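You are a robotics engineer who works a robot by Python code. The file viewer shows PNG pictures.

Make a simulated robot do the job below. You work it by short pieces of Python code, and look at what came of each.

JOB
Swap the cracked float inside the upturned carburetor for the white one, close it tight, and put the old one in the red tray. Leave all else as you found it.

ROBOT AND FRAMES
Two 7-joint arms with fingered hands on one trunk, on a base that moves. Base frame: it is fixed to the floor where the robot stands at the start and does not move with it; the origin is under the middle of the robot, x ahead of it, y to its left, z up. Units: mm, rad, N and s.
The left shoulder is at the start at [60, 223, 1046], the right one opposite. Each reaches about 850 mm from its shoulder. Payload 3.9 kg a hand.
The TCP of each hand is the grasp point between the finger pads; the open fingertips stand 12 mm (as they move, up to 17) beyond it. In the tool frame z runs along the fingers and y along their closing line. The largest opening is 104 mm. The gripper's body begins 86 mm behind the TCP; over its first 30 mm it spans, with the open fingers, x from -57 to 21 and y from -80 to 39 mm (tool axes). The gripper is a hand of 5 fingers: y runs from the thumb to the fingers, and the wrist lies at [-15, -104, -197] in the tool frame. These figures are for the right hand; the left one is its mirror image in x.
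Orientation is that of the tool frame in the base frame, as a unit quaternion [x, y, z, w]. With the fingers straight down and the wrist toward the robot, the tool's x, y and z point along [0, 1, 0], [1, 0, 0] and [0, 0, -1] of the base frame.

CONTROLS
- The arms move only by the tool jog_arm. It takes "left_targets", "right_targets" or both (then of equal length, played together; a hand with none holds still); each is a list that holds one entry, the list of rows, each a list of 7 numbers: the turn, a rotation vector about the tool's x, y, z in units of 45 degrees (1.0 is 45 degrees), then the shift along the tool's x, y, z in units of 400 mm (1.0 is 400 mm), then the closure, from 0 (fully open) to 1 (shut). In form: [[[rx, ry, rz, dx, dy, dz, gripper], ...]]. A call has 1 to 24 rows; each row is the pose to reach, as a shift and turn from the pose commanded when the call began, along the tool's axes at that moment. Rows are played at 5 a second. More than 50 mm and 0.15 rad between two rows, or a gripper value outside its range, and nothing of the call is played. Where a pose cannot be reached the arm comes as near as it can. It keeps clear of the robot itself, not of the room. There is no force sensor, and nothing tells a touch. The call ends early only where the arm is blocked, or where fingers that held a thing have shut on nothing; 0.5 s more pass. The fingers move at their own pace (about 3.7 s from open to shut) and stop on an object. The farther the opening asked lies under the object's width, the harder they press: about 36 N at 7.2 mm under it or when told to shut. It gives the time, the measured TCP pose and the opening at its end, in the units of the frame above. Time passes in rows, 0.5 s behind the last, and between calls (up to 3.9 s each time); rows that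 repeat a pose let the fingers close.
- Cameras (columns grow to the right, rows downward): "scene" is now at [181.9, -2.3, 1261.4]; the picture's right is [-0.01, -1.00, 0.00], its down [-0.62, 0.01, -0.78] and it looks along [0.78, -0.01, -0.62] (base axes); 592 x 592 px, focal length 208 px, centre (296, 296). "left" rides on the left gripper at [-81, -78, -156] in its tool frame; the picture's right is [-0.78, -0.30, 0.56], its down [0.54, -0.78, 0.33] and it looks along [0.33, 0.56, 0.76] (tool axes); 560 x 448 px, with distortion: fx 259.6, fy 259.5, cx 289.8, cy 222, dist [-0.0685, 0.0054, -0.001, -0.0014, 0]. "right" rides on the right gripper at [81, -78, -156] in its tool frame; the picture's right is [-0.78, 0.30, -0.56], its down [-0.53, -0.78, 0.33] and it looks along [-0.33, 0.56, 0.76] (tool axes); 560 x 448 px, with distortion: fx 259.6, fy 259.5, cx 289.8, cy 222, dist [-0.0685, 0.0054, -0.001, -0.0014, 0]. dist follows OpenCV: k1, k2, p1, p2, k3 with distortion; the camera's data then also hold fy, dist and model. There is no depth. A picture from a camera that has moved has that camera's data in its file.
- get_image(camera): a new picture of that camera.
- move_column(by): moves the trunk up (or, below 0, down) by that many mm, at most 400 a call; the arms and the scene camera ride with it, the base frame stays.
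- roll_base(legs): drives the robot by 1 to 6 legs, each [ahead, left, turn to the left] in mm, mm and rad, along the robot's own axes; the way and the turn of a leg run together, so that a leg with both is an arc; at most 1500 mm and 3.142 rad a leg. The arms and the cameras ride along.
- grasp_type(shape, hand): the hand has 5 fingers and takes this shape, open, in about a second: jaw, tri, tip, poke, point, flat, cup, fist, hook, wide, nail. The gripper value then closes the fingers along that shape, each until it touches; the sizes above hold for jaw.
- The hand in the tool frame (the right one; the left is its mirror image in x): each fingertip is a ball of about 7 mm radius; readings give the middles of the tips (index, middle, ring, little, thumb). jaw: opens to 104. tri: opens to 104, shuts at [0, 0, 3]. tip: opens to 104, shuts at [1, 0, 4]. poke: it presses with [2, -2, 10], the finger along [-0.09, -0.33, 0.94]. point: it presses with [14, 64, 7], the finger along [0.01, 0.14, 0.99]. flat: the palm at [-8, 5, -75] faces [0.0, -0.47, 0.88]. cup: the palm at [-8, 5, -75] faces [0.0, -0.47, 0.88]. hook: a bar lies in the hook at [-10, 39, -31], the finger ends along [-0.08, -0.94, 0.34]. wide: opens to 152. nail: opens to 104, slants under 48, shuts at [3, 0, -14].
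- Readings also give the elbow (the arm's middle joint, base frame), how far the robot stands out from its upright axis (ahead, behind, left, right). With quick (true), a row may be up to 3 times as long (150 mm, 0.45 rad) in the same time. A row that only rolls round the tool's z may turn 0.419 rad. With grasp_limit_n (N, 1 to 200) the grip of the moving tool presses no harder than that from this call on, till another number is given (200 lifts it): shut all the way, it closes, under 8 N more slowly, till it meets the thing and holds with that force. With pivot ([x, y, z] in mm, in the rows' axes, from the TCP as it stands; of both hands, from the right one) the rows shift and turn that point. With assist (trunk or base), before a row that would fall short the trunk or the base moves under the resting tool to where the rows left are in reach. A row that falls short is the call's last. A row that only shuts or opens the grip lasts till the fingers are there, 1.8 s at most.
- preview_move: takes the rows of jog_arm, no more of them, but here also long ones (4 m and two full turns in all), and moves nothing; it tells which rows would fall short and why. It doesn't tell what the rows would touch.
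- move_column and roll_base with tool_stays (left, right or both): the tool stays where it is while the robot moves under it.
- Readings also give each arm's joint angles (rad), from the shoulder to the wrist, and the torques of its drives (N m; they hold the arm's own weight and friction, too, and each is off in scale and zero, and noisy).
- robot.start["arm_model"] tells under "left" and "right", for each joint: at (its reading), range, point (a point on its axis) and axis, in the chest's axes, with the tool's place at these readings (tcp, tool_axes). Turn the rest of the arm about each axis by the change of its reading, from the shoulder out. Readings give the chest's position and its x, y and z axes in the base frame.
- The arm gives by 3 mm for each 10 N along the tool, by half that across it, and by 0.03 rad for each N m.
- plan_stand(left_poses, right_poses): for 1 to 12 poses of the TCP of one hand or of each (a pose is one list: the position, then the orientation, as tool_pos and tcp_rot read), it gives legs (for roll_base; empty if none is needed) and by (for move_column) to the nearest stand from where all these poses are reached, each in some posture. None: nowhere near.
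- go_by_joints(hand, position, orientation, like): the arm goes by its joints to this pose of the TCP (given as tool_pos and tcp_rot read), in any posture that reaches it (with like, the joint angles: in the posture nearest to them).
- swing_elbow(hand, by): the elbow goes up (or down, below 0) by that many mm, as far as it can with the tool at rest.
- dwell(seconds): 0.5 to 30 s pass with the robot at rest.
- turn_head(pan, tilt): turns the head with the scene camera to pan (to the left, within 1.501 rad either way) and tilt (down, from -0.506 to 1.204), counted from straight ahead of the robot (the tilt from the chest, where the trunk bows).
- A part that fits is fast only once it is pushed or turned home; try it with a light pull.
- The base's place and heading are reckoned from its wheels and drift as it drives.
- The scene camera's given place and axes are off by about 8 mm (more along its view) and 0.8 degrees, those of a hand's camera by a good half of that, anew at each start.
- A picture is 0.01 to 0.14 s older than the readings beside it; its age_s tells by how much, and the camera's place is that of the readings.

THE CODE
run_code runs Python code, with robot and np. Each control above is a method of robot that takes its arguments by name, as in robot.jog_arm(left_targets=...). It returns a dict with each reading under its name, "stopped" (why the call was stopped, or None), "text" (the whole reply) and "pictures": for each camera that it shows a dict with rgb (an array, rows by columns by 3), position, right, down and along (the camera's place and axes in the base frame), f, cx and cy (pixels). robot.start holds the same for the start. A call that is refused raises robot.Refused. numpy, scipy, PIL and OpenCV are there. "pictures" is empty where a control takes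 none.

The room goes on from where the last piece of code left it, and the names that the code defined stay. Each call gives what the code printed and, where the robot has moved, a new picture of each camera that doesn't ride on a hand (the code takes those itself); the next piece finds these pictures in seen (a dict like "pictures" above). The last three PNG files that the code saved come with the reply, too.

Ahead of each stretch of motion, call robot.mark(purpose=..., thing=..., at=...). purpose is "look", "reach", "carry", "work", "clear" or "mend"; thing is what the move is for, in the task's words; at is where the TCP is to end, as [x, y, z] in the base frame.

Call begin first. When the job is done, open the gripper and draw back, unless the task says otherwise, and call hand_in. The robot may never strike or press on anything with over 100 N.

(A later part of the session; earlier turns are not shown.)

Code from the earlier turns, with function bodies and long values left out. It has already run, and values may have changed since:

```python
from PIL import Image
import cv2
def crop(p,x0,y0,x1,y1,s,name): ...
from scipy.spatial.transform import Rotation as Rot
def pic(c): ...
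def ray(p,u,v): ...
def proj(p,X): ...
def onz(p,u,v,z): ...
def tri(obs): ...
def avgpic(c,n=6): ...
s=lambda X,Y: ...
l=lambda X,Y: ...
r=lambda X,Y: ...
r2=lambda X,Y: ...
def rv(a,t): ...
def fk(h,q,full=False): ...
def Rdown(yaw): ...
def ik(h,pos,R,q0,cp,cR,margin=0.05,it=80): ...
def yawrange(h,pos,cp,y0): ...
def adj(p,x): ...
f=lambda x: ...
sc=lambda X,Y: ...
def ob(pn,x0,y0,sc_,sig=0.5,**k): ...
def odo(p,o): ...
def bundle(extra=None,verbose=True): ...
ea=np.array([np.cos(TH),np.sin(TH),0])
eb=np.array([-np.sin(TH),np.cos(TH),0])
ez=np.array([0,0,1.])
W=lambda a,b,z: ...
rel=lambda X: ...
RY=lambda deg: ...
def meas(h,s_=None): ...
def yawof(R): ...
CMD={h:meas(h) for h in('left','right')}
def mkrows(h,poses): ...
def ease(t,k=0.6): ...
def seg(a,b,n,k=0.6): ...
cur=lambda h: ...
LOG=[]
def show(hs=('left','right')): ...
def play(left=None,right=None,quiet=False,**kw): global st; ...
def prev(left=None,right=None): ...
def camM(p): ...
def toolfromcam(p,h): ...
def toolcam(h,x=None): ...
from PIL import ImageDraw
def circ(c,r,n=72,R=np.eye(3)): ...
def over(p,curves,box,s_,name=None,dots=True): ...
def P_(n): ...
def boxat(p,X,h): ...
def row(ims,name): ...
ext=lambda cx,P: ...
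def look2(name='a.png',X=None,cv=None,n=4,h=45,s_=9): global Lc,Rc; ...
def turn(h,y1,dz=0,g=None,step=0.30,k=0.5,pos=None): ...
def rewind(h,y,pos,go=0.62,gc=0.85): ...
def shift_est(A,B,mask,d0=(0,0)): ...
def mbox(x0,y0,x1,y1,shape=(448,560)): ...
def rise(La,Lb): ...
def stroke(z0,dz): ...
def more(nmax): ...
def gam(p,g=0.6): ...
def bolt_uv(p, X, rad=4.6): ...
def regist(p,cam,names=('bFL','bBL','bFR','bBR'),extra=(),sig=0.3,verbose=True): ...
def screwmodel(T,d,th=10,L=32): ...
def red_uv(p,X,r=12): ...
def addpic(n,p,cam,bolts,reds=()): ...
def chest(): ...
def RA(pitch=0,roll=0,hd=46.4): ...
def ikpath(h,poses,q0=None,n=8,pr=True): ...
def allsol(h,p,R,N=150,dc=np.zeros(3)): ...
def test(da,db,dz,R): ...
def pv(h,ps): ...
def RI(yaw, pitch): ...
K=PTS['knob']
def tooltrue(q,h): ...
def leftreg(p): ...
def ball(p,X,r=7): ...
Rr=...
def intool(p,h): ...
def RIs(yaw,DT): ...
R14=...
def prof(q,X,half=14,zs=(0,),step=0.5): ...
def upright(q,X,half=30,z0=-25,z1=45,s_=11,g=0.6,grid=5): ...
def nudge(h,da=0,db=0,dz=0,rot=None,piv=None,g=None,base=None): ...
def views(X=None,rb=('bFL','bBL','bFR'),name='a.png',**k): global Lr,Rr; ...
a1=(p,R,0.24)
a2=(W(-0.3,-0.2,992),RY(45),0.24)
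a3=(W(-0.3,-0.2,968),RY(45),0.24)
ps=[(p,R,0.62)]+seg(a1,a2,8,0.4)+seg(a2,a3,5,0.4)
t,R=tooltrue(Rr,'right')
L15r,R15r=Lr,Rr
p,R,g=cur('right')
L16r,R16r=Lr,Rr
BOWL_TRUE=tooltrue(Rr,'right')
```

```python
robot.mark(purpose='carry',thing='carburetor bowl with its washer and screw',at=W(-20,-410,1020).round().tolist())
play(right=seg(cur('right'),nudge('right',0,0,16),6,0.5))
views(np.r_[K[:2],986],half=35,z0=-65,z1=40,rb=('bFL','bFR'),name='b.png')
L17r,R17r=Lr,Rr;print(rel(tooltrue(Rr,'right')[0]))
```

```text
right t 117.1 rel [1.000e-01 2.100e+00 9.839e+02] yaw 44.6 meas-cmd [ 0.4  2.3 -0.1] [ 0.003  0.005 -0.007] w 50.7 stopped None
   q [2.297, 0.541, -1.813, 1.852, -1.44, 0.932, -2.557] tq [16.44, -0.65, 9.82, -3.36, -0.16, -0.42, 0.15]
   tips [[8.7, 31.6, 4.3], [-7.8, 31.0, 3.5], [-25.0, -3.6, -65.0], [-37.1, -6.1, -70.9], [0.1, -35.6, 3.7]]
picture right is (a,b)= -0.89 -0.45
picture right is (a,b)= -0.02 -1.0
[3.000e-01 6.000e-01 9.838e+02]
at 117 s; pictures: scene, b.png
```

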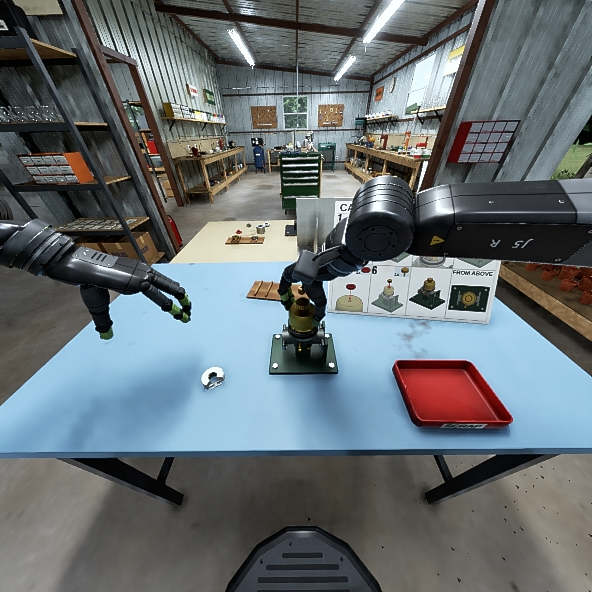

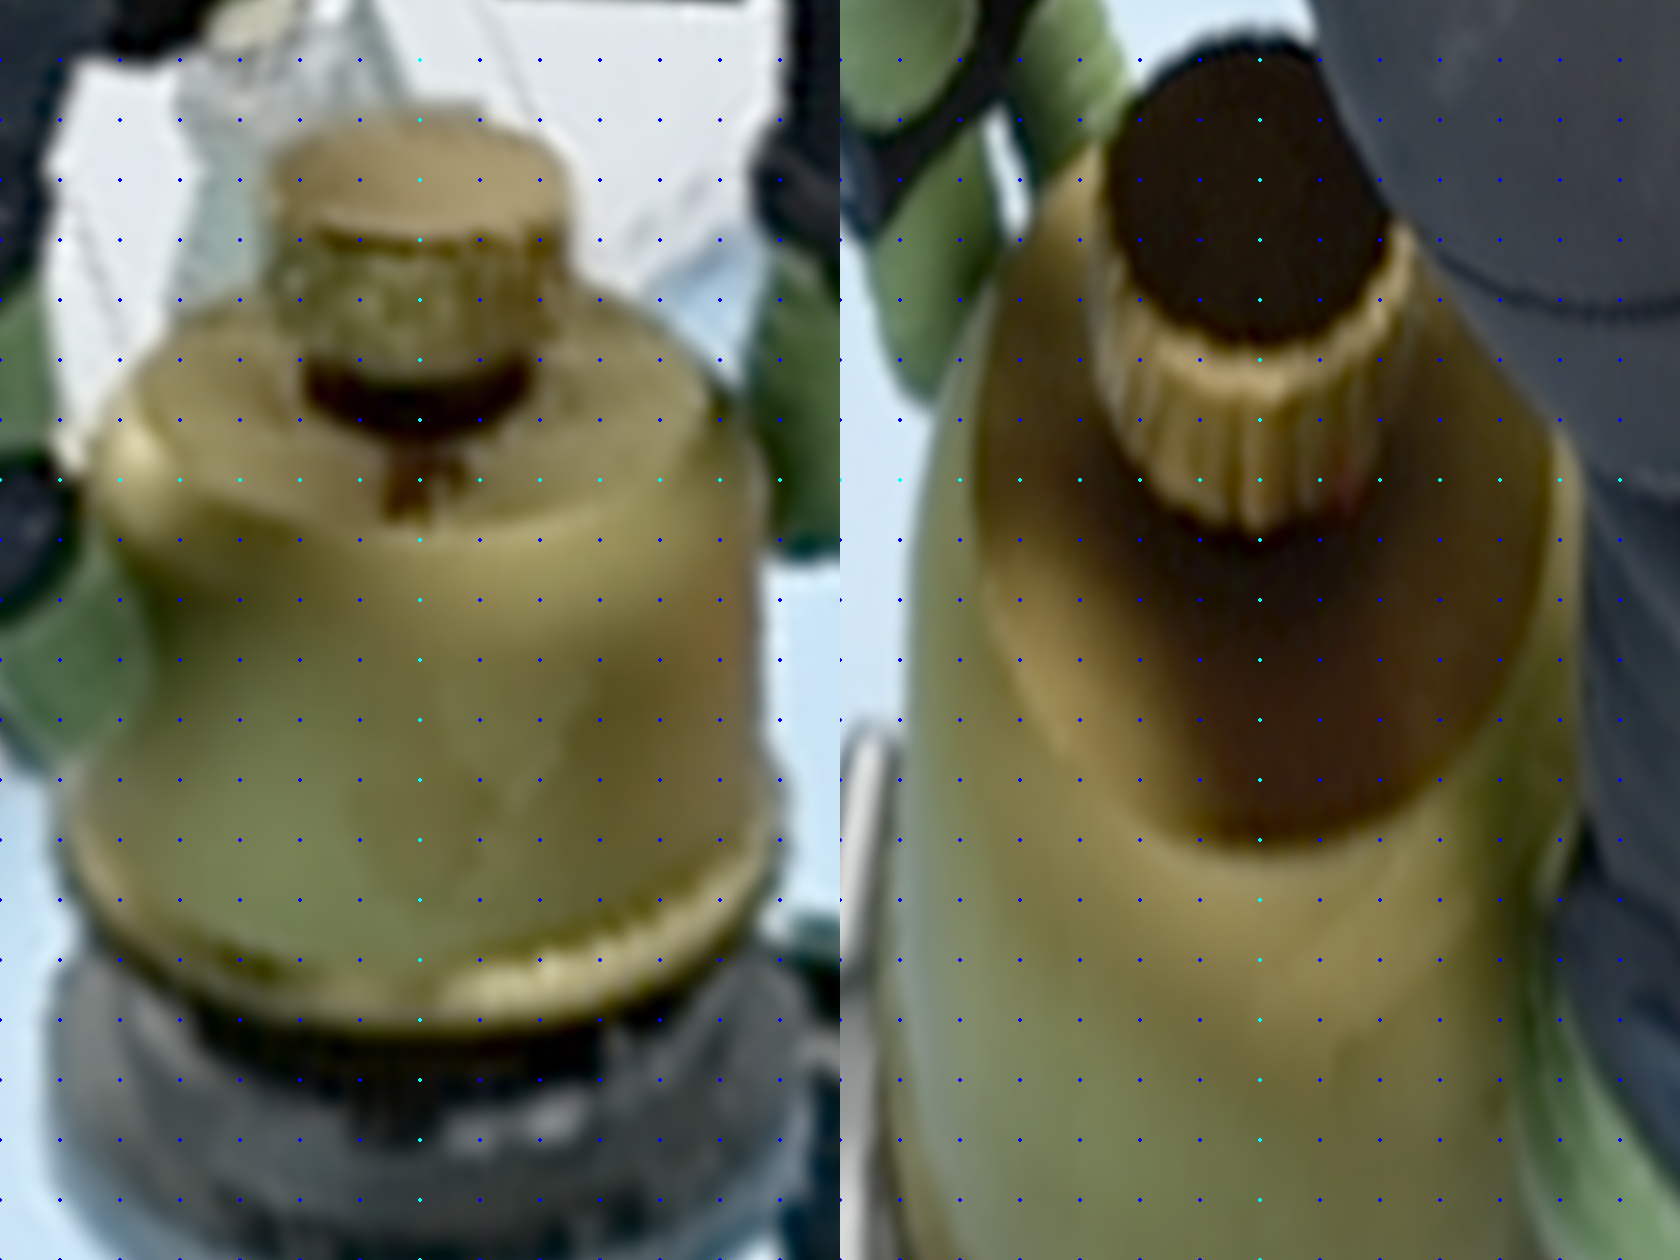

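```python
from scipy.interpolate import CubicSpline,PchipInterpolator
def bez(ctrl,n,k=0.5):
    c=np.array(ctrl,float);o=[]
    for i in range(1,n+1):
        t=ease(i/n,k);b=c.copy()
        while len(b)>1:b=b[:-1]*(1-t)+b[1:]*t
        o.append((b[0],t))
    return o
def bezpose(a,ctrl,b,n,k=0.5):
    w=Rot.from_matrix(a[1].T@b[1]).as_rotvec()
    return [(p,a[1]@Rot.from_rotvec(w*t).as_matrix(),a[2]+(b[2]-a[2])*t) for p,t in bez([a[0],*ctrl,b[0]],n,k)]
a1=nudge('right',0,0,24)
ps=seg(cur('right'),a1,5,0.2)+bezpose(a1,[a1[0]+22*ez],(W(10,-95,1022),RY(45),0.58),9,0.5)
play(right=ps)
L18=avgpic('left',8);R18=avgpic('right',8);S18=avgpic('scene')
crop(R18,0,0,560,448,2.5,'r.png')
X=W(0,0,950)
row([over(gam(L18),[],boxat(L18,X,35),11),over(gam(R18),[],boxat(R18,X,45),9)],'a.png')
```

```text
right t 120.6 rel [   8.3  -94.2 1021.8] yaw 44.6 meas-cmd [-1.7  0.8 -0.2] [ 0.003  0.005 -0.007] w 50.0 stopped None
   q [2.335, 0.78, -1.778, 1.838, -1.29, 1.045, -2.841] tq [15.37, -3.37, 9.33, -3.36, -0.04, -0.58, 0.16]
   tips [[8.7, 31.6, 4.1], [-8.7, 32.8, 4.0], [-25.0, -3.6, -65.0], [-37.1, -6.1, -70.9], [0.1, -35.6, 3.7]]
at 121 s; pictures: scene, r.png, a.png
```

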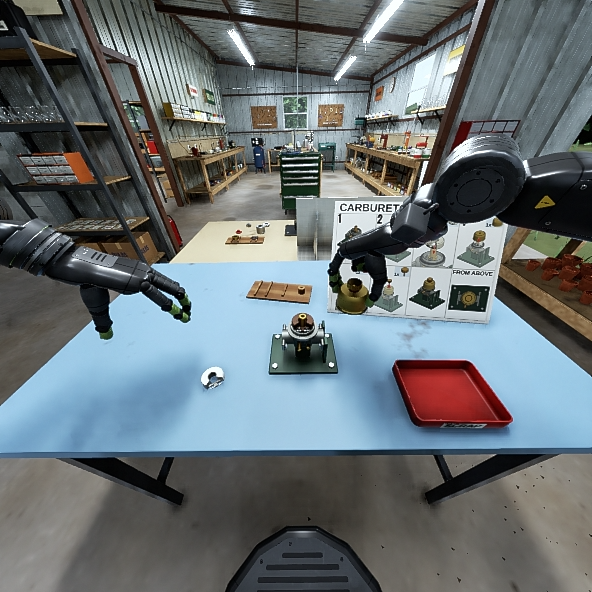

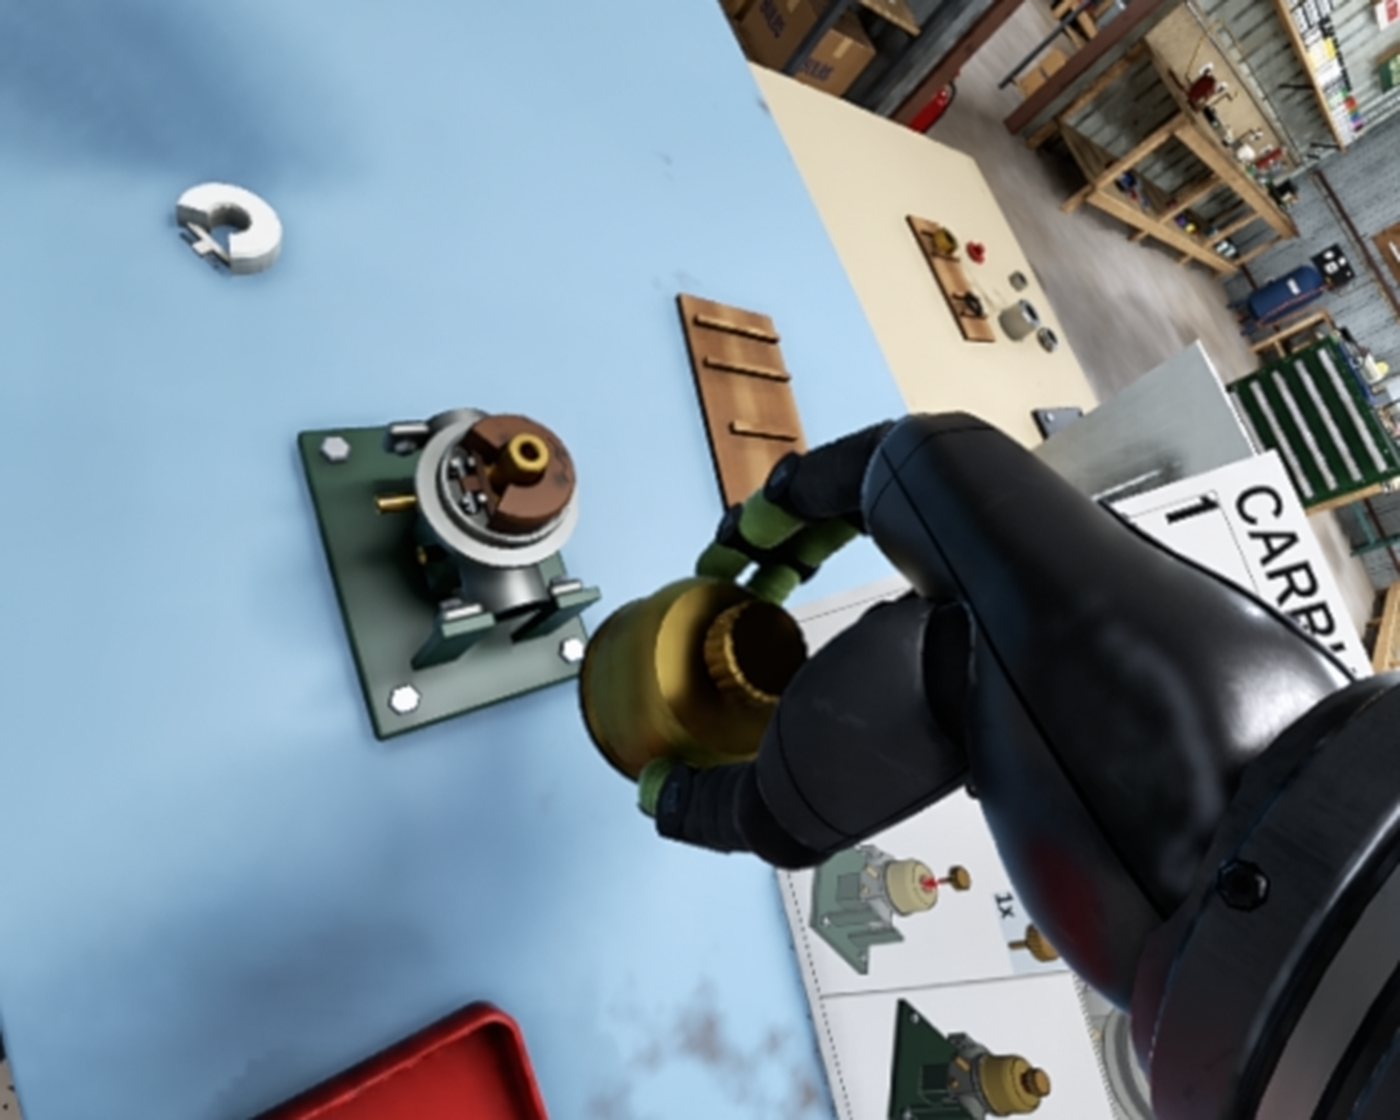

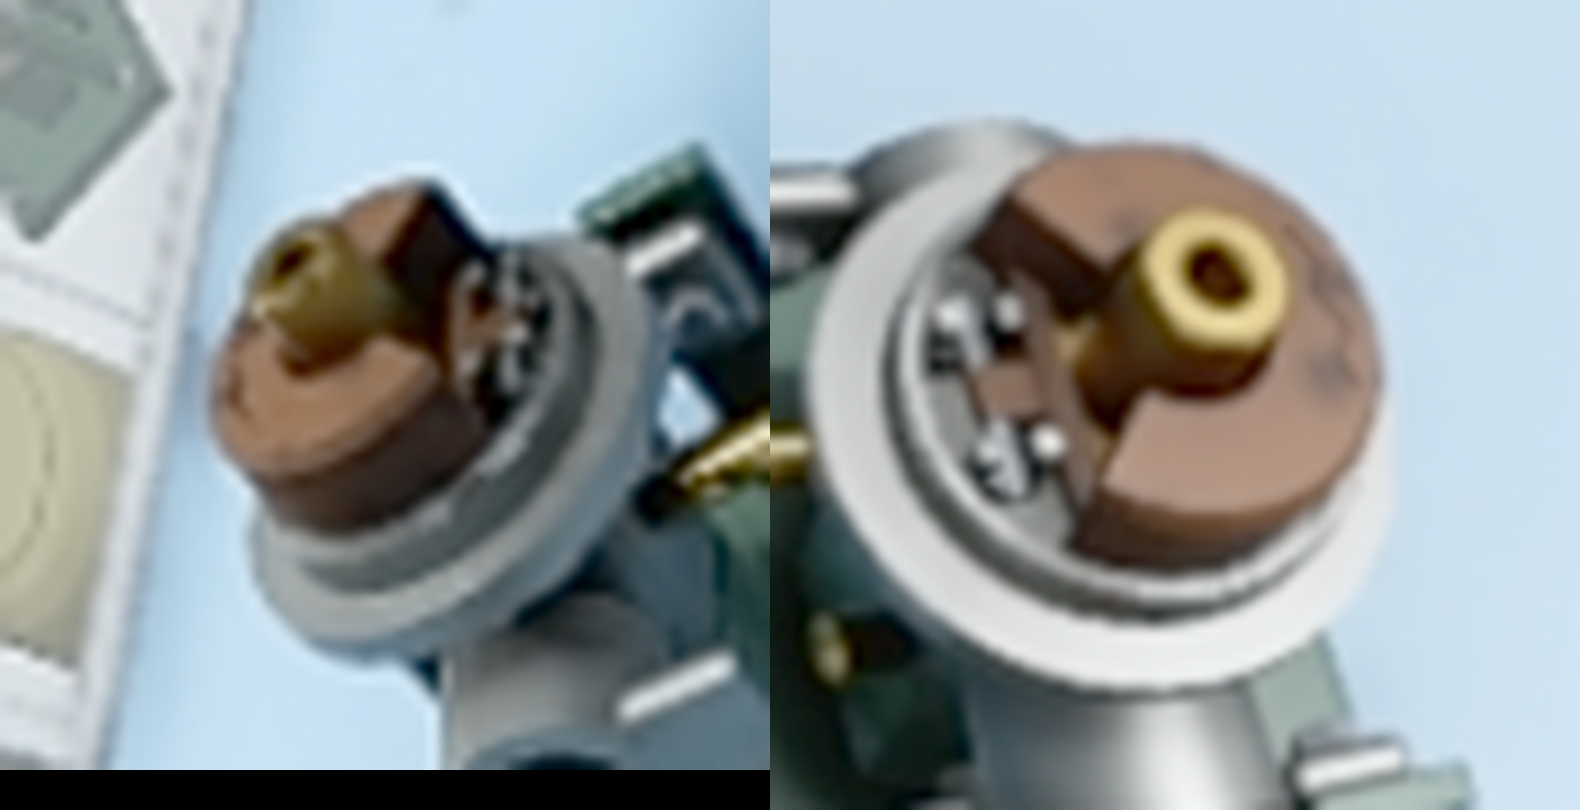

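```python
L18r=leftreg(L18);R18r=regist(R18,'right',('bFL','bFR','bBR'));S18r=regist(S18,'scene',('bFL','bFR','bBL'))
X=W(10,-95,1005)
row([upright(q,X,half=42,z0=-35,z1=45,s_=9,grid=10) for q in(L18r,S18r)],'a.png')
row([over(gam(q),[],(220,220,310,320),8) for q in(R16r,R18r)],'b.png')
```

```text
right before [[-0.1, 1.2], [-0.5, 1.7], [-0.1, 1.6]] after [ 0.1 -0.1 -0.1  0.1  0.1  0.1] [-0.0037 -0.0001  0.0007] [ 0.   0.7 -0.5]
scene before [[-0.5, 0.2], [-0.7, 0.4], [-0.5, 0.0]] after [ 0.1 -0.  -0.1  0.2 -0.  -0.1] [-0.0006 -0.0014  0.0014] [-0.3  0.2 -0. ]
picture right is (a,b)= -0.93 -0.38
picture right is (a,b)= -0.32 -0.95
at 121 s; pictures: a.png, b.png
```

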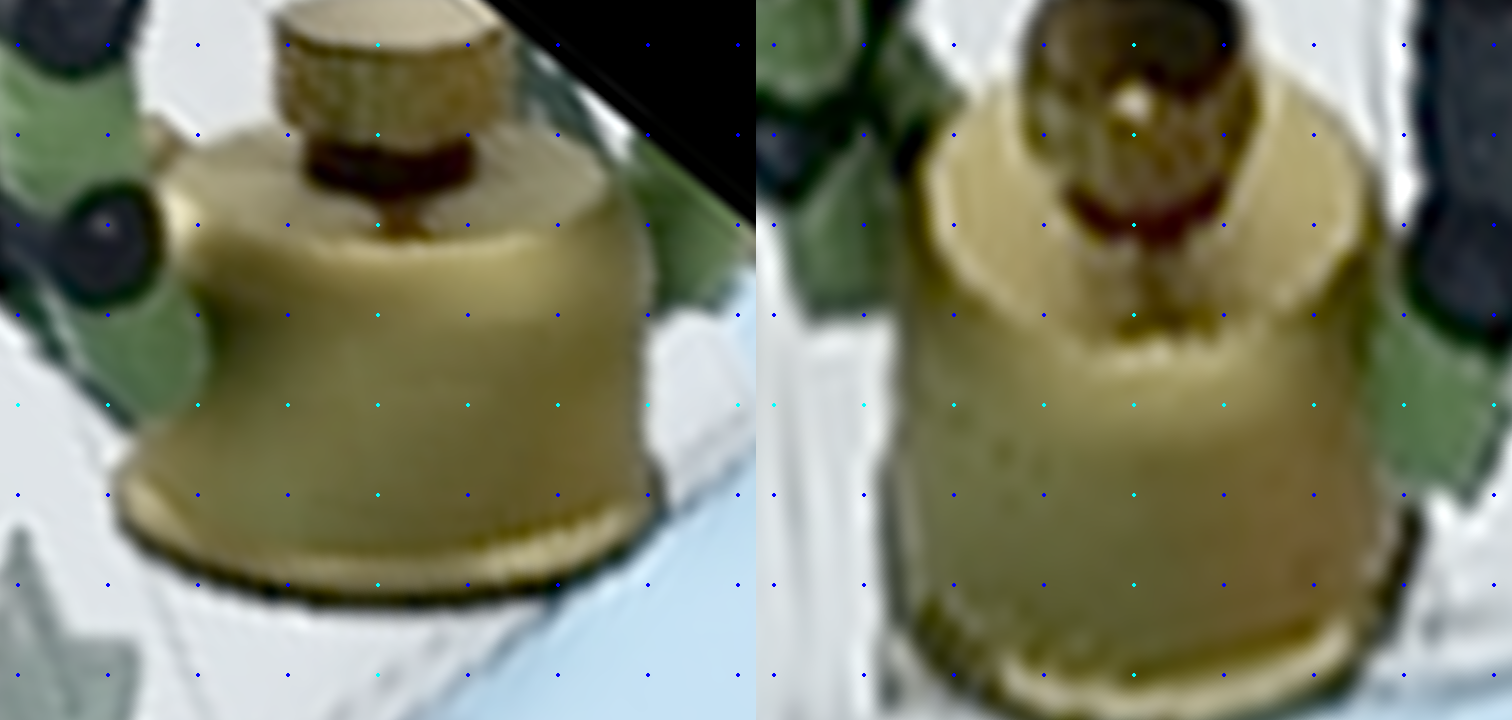

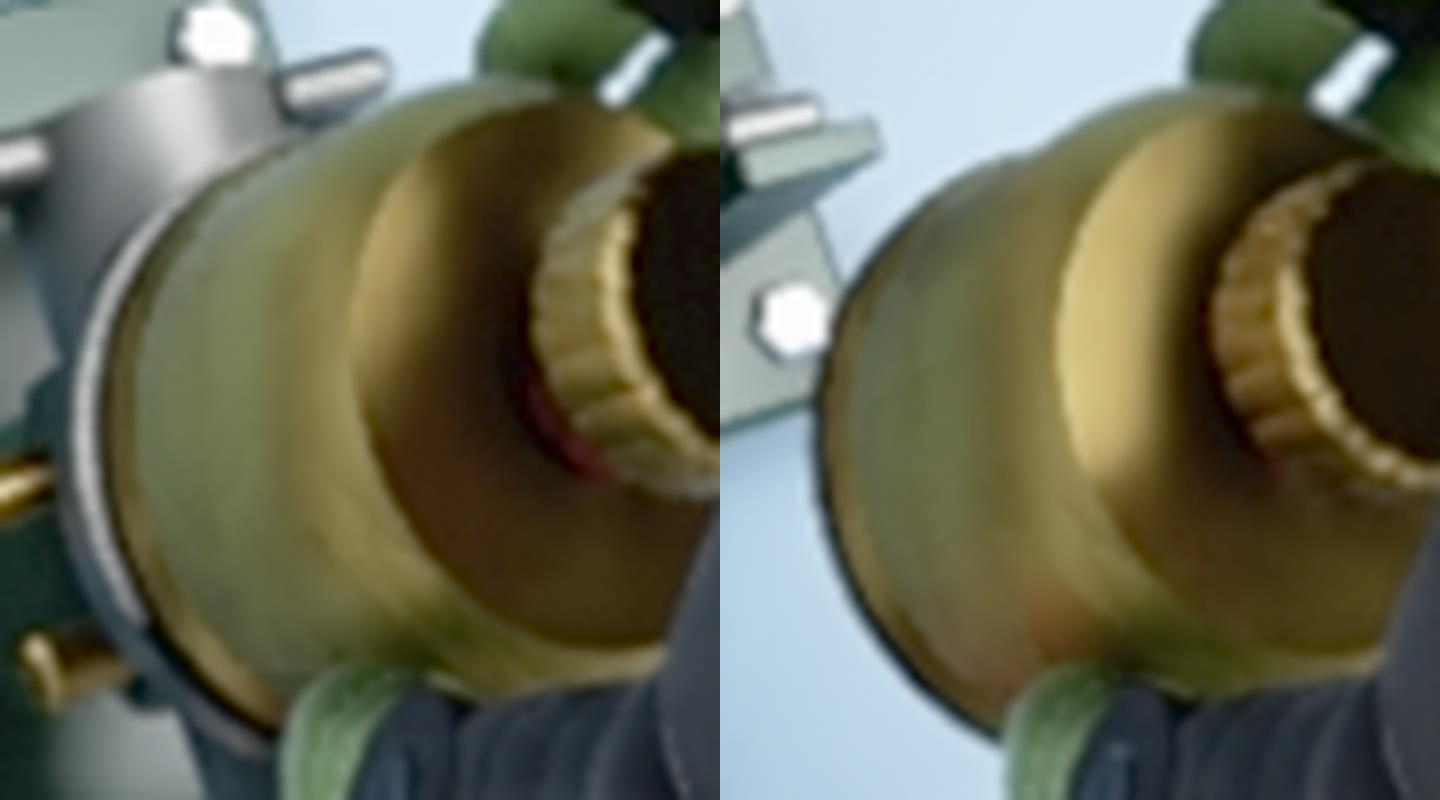

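```python
def ortho(q,X,half=32,s_=12,g=0.6,grid=5,curves=(),yaw=0):
    up=rv(ez,np.radians(yaw))@ea;rt=-(rv(ez,np.radians(yaw))@eb)
    ts=(np.arange(int(2*half*s_))+.5)/s_-half
    T,Z=np.meshgrid(ts,-ts);uv=(proj(q,X+T.reshape(-1,1)*rt+Z.reshape(-1,1)*up)-0.5).astype(np.float32).reshape(*T.shape,2)
    im=Image.fromarray(cv2.remap(gam(q,g)['rgb'],uv[...,0],uv[...,1],cv2.INTER_LANCZOS4));dr=ImageDraw.Draw(im)
    for z in np.arange(-(half//grid)*grid,half,grid):
        for t in np.arange(-(half//grid)*grid,half,grid):
            x=(t+half)*s_;y=(half-z)*s_;dr.ellipse([x-1.3,y-1.3,x+1.3,y+1.3],fill='cyan' if t==0 or z==0 else 'blue')
    for r_ in curves:
        for a in np.arange(0,360,5):
            x=(half+r_*np.cos(np.radians(a)))*s_;y=(half+r_*np.sin(np.radians(a)))*s_;dr.ellipse([x-1,y-1,x+1,y+1],fill='red')
    return im
X=W(0,0,950);bl=boxat(L18,X,35);br=boxat(R18,X,45)
ll=lambda X,Y:(L18r,bl[0]+X/11,bl[1]+Y/11);rr=lambda X,Y:(R18r,br[0]+(X-770)/9,br[1]+Y/9)
for n,a,b in [('post',(292,262),(1215,275)),('cornerL',(440,378),(1005,192)),('cornerR',(425,183),(1107,488)),('botR',(490,255),(1068,543))]:
    P,e=tri([ll(*a),rr(*b)]);print(n,rel(P),e)
row([ortho(q,np.r_[K[:2],963],curves=(8.5,21)) for q in(L18r,R18r)],'a.png')
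FW=onz(P_('L2'),230+780/6,50+1105/6,866);print(rel(FW))
row([ortho(q,FW,curves=(8.5,21),g=1.3,s_=9,half=30) for q in(P_('L1'),P_('L2'),R15r)],'b.png')
```

```text
post [-5.000e-01  1.000e-01  9.731e+02] [0.1, 0.1]
cornerL [-13.7  17.2 960.5] [0.1, 0.1]
cornerR [-13.4 -16.6 962.7] [0.2, 0.2]
botR [-13.9 -16.9 949. ] [0.0, 0.0]
[-63.4 190.5 866. ]
at 121 s; pictures: a.png, b.png
```

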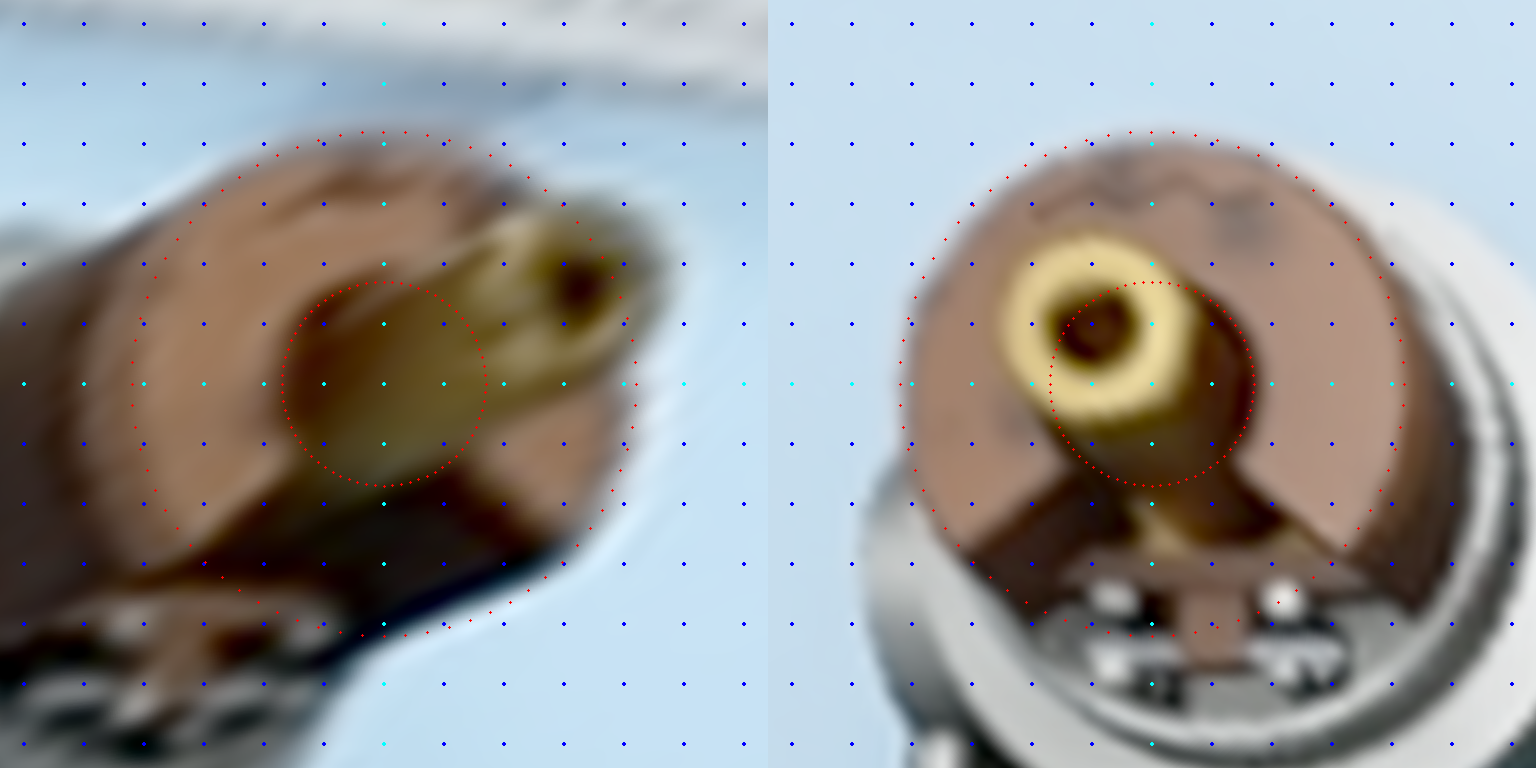

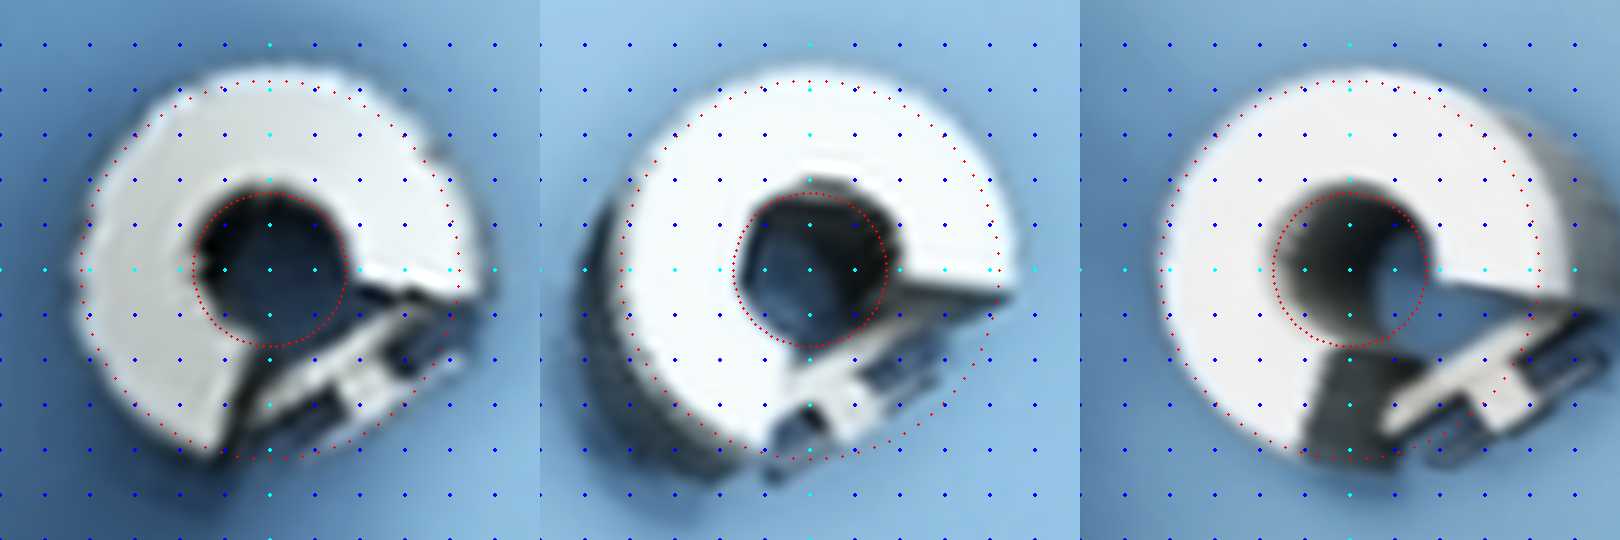

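```python
row([ortho(q,np.r_[K[:2],945],curves=(24,26,31),half=35,s_=11) for q in(L18r,R18r)],'a.png')
row([ortho(q,np.r_[K[:2],951],curves=(),half=35,s_=11) for q in(L18r,R18r)],'b.png')
for n,a,b in [('forkRin',(472,273),(1047,441)),('forkRout',(511,263),(993,438)),('forkLin',(464,368),(1006,307)),('forkLout',(511,362),(953,310))]:
    P,e=tri([ll(*a),rr(*b)]);print(n,rel(P),e)
# left command offset from all readings at this pose
Ls=[meas('left',s_) for s_ in LOG]
print(rel(np.mean([a[0] for a in Ls],0)),rel(CMD['left'][0]),rel(tooltrue(P_('L2'),'left')[0]),Rot.from_matrix(np.array([a[1]@CMD['left'][1].T for a in Ls])).as_rotvec().mean(0))
for uv in [(395,362),(470,361),(513,420),(414,421)]:print('tray',rel(onz(S18r,*uv,882)))
PARK=(W(-5,-415,960),RY(20),0.58)
Rp=bezpose(cur('right'),[W(10,-330,1022)],PARK,20,0.9)
Lp=bezpose(cur('left'),[W(-30,220,1015),W(0,0,1030)],(W(0,0,995),RY(-90),0.4),20,0.7)
prev(Lp,Rp)
```

```text
forkRin [-14.6  -7.6 954.2] [0.1, 0.1]
forkRout [-19.9  -6.4 953.6] [0.2, 0.2]
forkLin [-13.6   8.  953.4] [0.7, 0.7]
forkLout [-18.8   8.9 951.7] [0.2, 0.2]
[ -54.7  264.  1010.7] [ -54.4  263.2 1010. ] [ -53.7  263.2 1010.1] [0.00191641 0.00058254 0.00062279]
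tray [ -47.2 -191.3  882. ]
tray [ -47.5 -346.   882. ]
tray [-159.7 -343.1  882. ]
tray [-159.3 -180.7  882. ]
right hand would fall short: row 10, 11, 12, 13, 14, 15, 16, 17, 18, 19, 20 (row 10: joint 7 at its end (1 is at the shoulder); short by 16.0 mm and 0.017 rad; another posture of the arm reaches the last pose; with assist the robot looks for a place from which the rows are in reach)
left fingertips at the last pose, as now bent (base frame): [[849.0, -130.0, 992.0], [865.0, -125.0, 991.0], [881.0, -120.0, 995.0], [894.0, -112.0, 1014.0], [814.0, -18.0, 993.0]]
right fingertips at the last pose, as now bent (base frame): [[990.0, -438.0, 954.0], [1002.0, -451.0, 954.0], [985.0, -487.0, 1023.0], [992.0, -497.0, 1028.0], [945.0, -487.0, 955.0]]
at 121 s; pictures: scene, a.png, b.png
```

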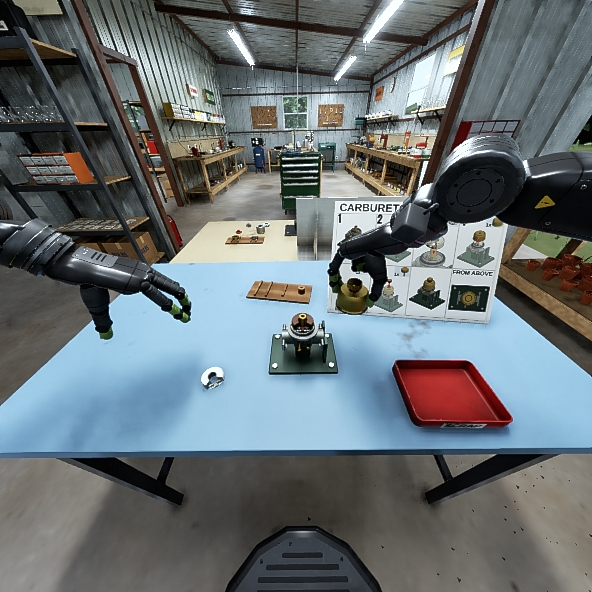

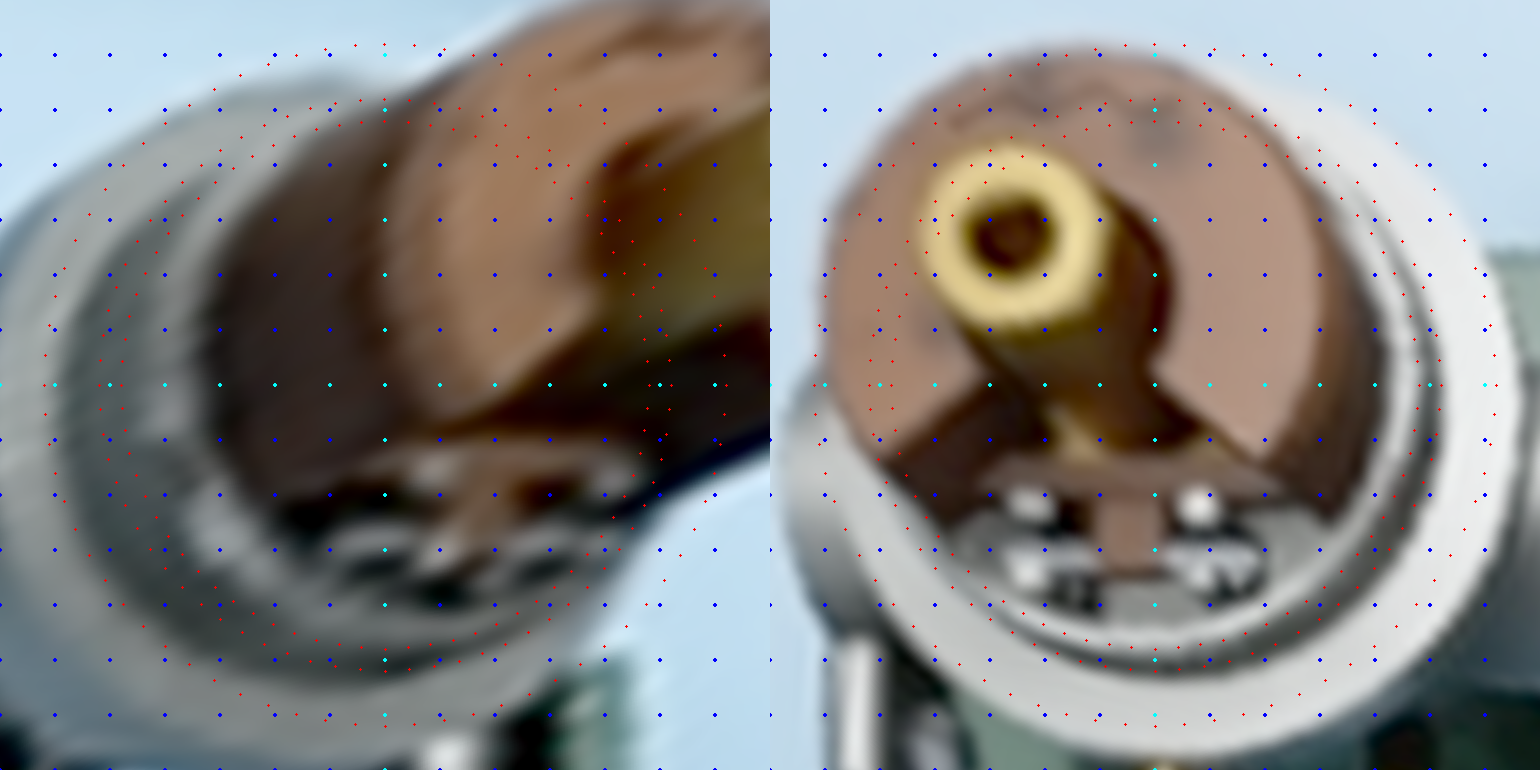

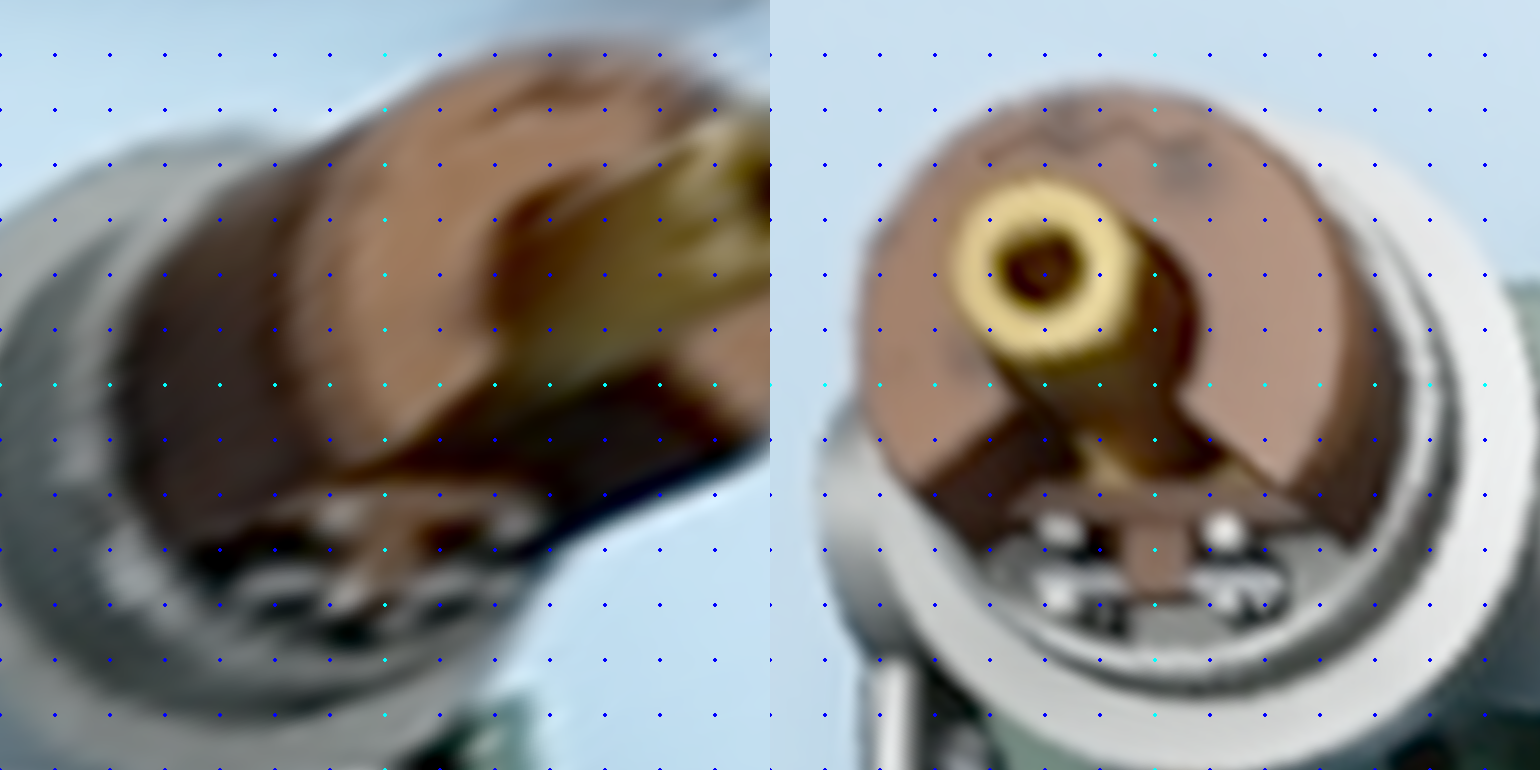

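```python
CMD['left']=(CMD['left'][0]-0.1*ea+0.6*eb+0.5*ez,CMD['left'][1])
PARK=(W(-5,-435,970),RY(-5),0.58)
Rp=bezpose(cur('right'),[W(10,-330,1022)],PARK,20,0.9)
Lp=bezpose(cur('left'),[W(-30,220,1015),W(0,0,1030)],(W(0,0,995),RY(-90),0.4),20,0.7)
r_=robot.preview_move(left_targets=mkrows('left',Lp),right_targets=mkrows('right',Rp))['text'];print(r_)
if r_.startswith('every'):
    robot.mark(purpose='reach',thing='cracked float',at=W(0,0,959).round().tolist())
    st=robot.grasp_type(shape='tri',hand='left')
    play(Lp,Rp)
    L19=avgpic('left',8);R19=avgpic('right',8)
    crop(L19,0,0,560,448,2.5,'l.png');crop(R19,0,0,560,448,2,'r.png')
```

```text
every row is in reach
left fingertips at the last pose, as now bent (base frame): [[849.0, -131.0, 991.0], [865.0, -126.0, 990.0], [882.0, -121.0, 994.0], [895.0, -113.0, 1013.0], [814.0, -19.0, 992.0]]
right fingertips at the last pose, as now bent (base frame): [[1006.0, -467.0, 963.0], [1012.0, -484.0, 963.0], [982.0, -509.0, 1033.0], [983.0, -521.0, 1038.0], [945.0, -493.0, 965.0]]
left t 126.7 rel [-7.000e-01 -6.000e-01  9.931e+02] yaw -90.1 meas-cmd [-0.7 -0.6 -1.9] [ 0.005  0.005 -0.001] w 61.4 stopped None
   q [1.744, 0.38, -1.096, 1.51, 1.806, -1.457, -0.403] tq [14.91, 0.47, 7.43, 0.88, 0.41, 0.69, 0.1]
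   tips [[-9.3, 38.1, 4.1], [9.4, 38.3, 4.1], [23.9, -7.1, -54.9], [36.0, -7.8, -61.6], [-0.4, -39.7, 2.7]]
right t 126.7 rel [  -5.3 -433.9  967.8] yaw -5.2 meas-cmd [-0.3  1.1 -2.2] [ 0.01   0.003 -0.004] w 50.0 stopped None
   q [2.354, 1.468, -1.838, 1.866, -1.712, 1.306, -2.637] tq [9.23, -10.19, 10.3, -1.31, -0.35, -0.51, 0.14]
   tips [[8.7, 31.6, 4.1], [-8.7, 32.8, 4.0], [-25.0, -3.6, -65.0], [-37.1, -6.1, -70.9], [0.1, -35.6, 3.7]]
at 127 s; pictures: scene, l.png, r.png
```

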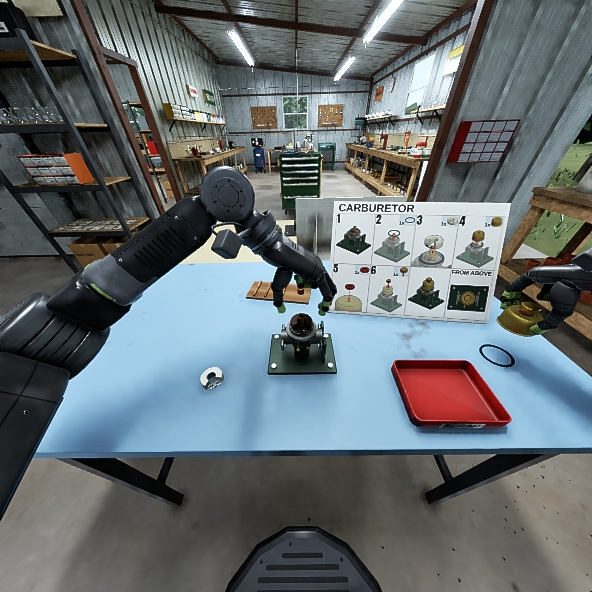

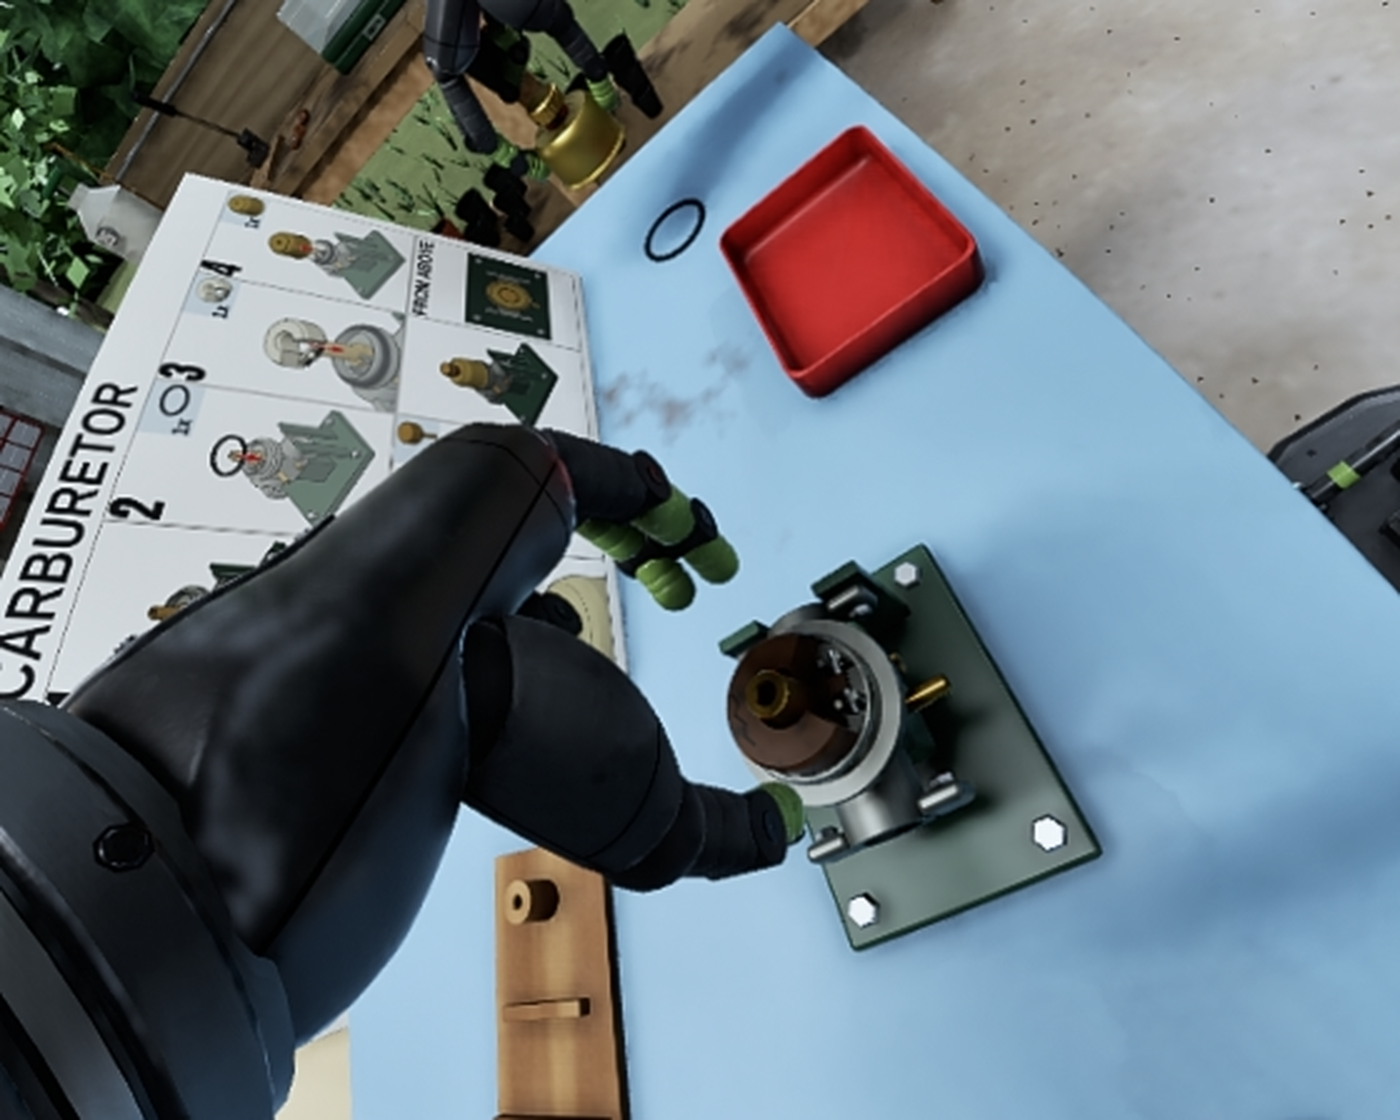

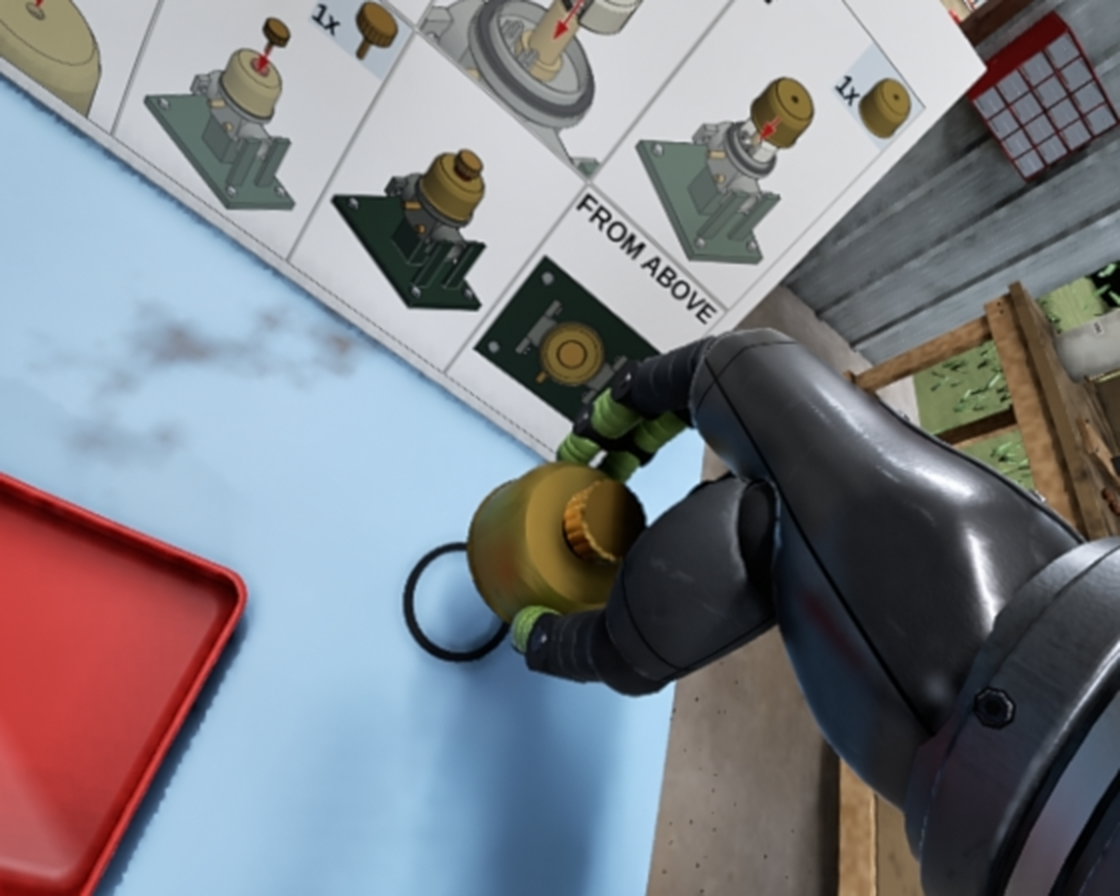

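```python
addpic('L19',L19,'left',('bFL','bBL','bFR'))
ob('L19',0,0,2.5,sock=(517,902),cTR=(187,172))
addpic('R18',R18,'right',('bFL','bFR','bBR'));addpic('R14',R14,'right',('bFL','bBL','bFR'),('w1','w2'))
ob('R18',0,0,2.5,dFL=(679,293),dBL=(771,314));ob('R14',0,0,2.5,dFL=(676,372),dBL=(744,411))
ob('R18',br[0],br[1],9,sig=0.25,post=(1215-770,275))
bl2=boxat(L19,W(0,0,955),45)
over(gam(L19,0.5),[],bl2,12,'b.png')
L19r=regist(L19,'left',('bFL','bBL','bFR'));t,R=tooltrue(L19r,'left');print(rel(t),rel(toolfromcam(L19,'left')[0]),rel(CMD['left'][0]))
row([ortho(L19r,np.r_[K[:2],z],curves=c,g=0.45,half=30,s_=9) for z,c in((973,(3.2,7.5)),(961.7,(9,22)),(950,()))],'a.png')
```

```text
left before [[-1.1, 0.5], [-0.7, 0.2], [-0.4, 0.7]] after [-0.2  0.   0.  -0.1  0.1  0.1] [-0.0003 -0.0005  0.0021] [-0.2  0.4  0.7]
[ 5.000e-01 -2.000e+00  9.927e+02] [-2.000e-01 -1.900e+00  9.932e+02] [  0.   0. 995.]
at 127 s; pictures: b.png, a.png
```

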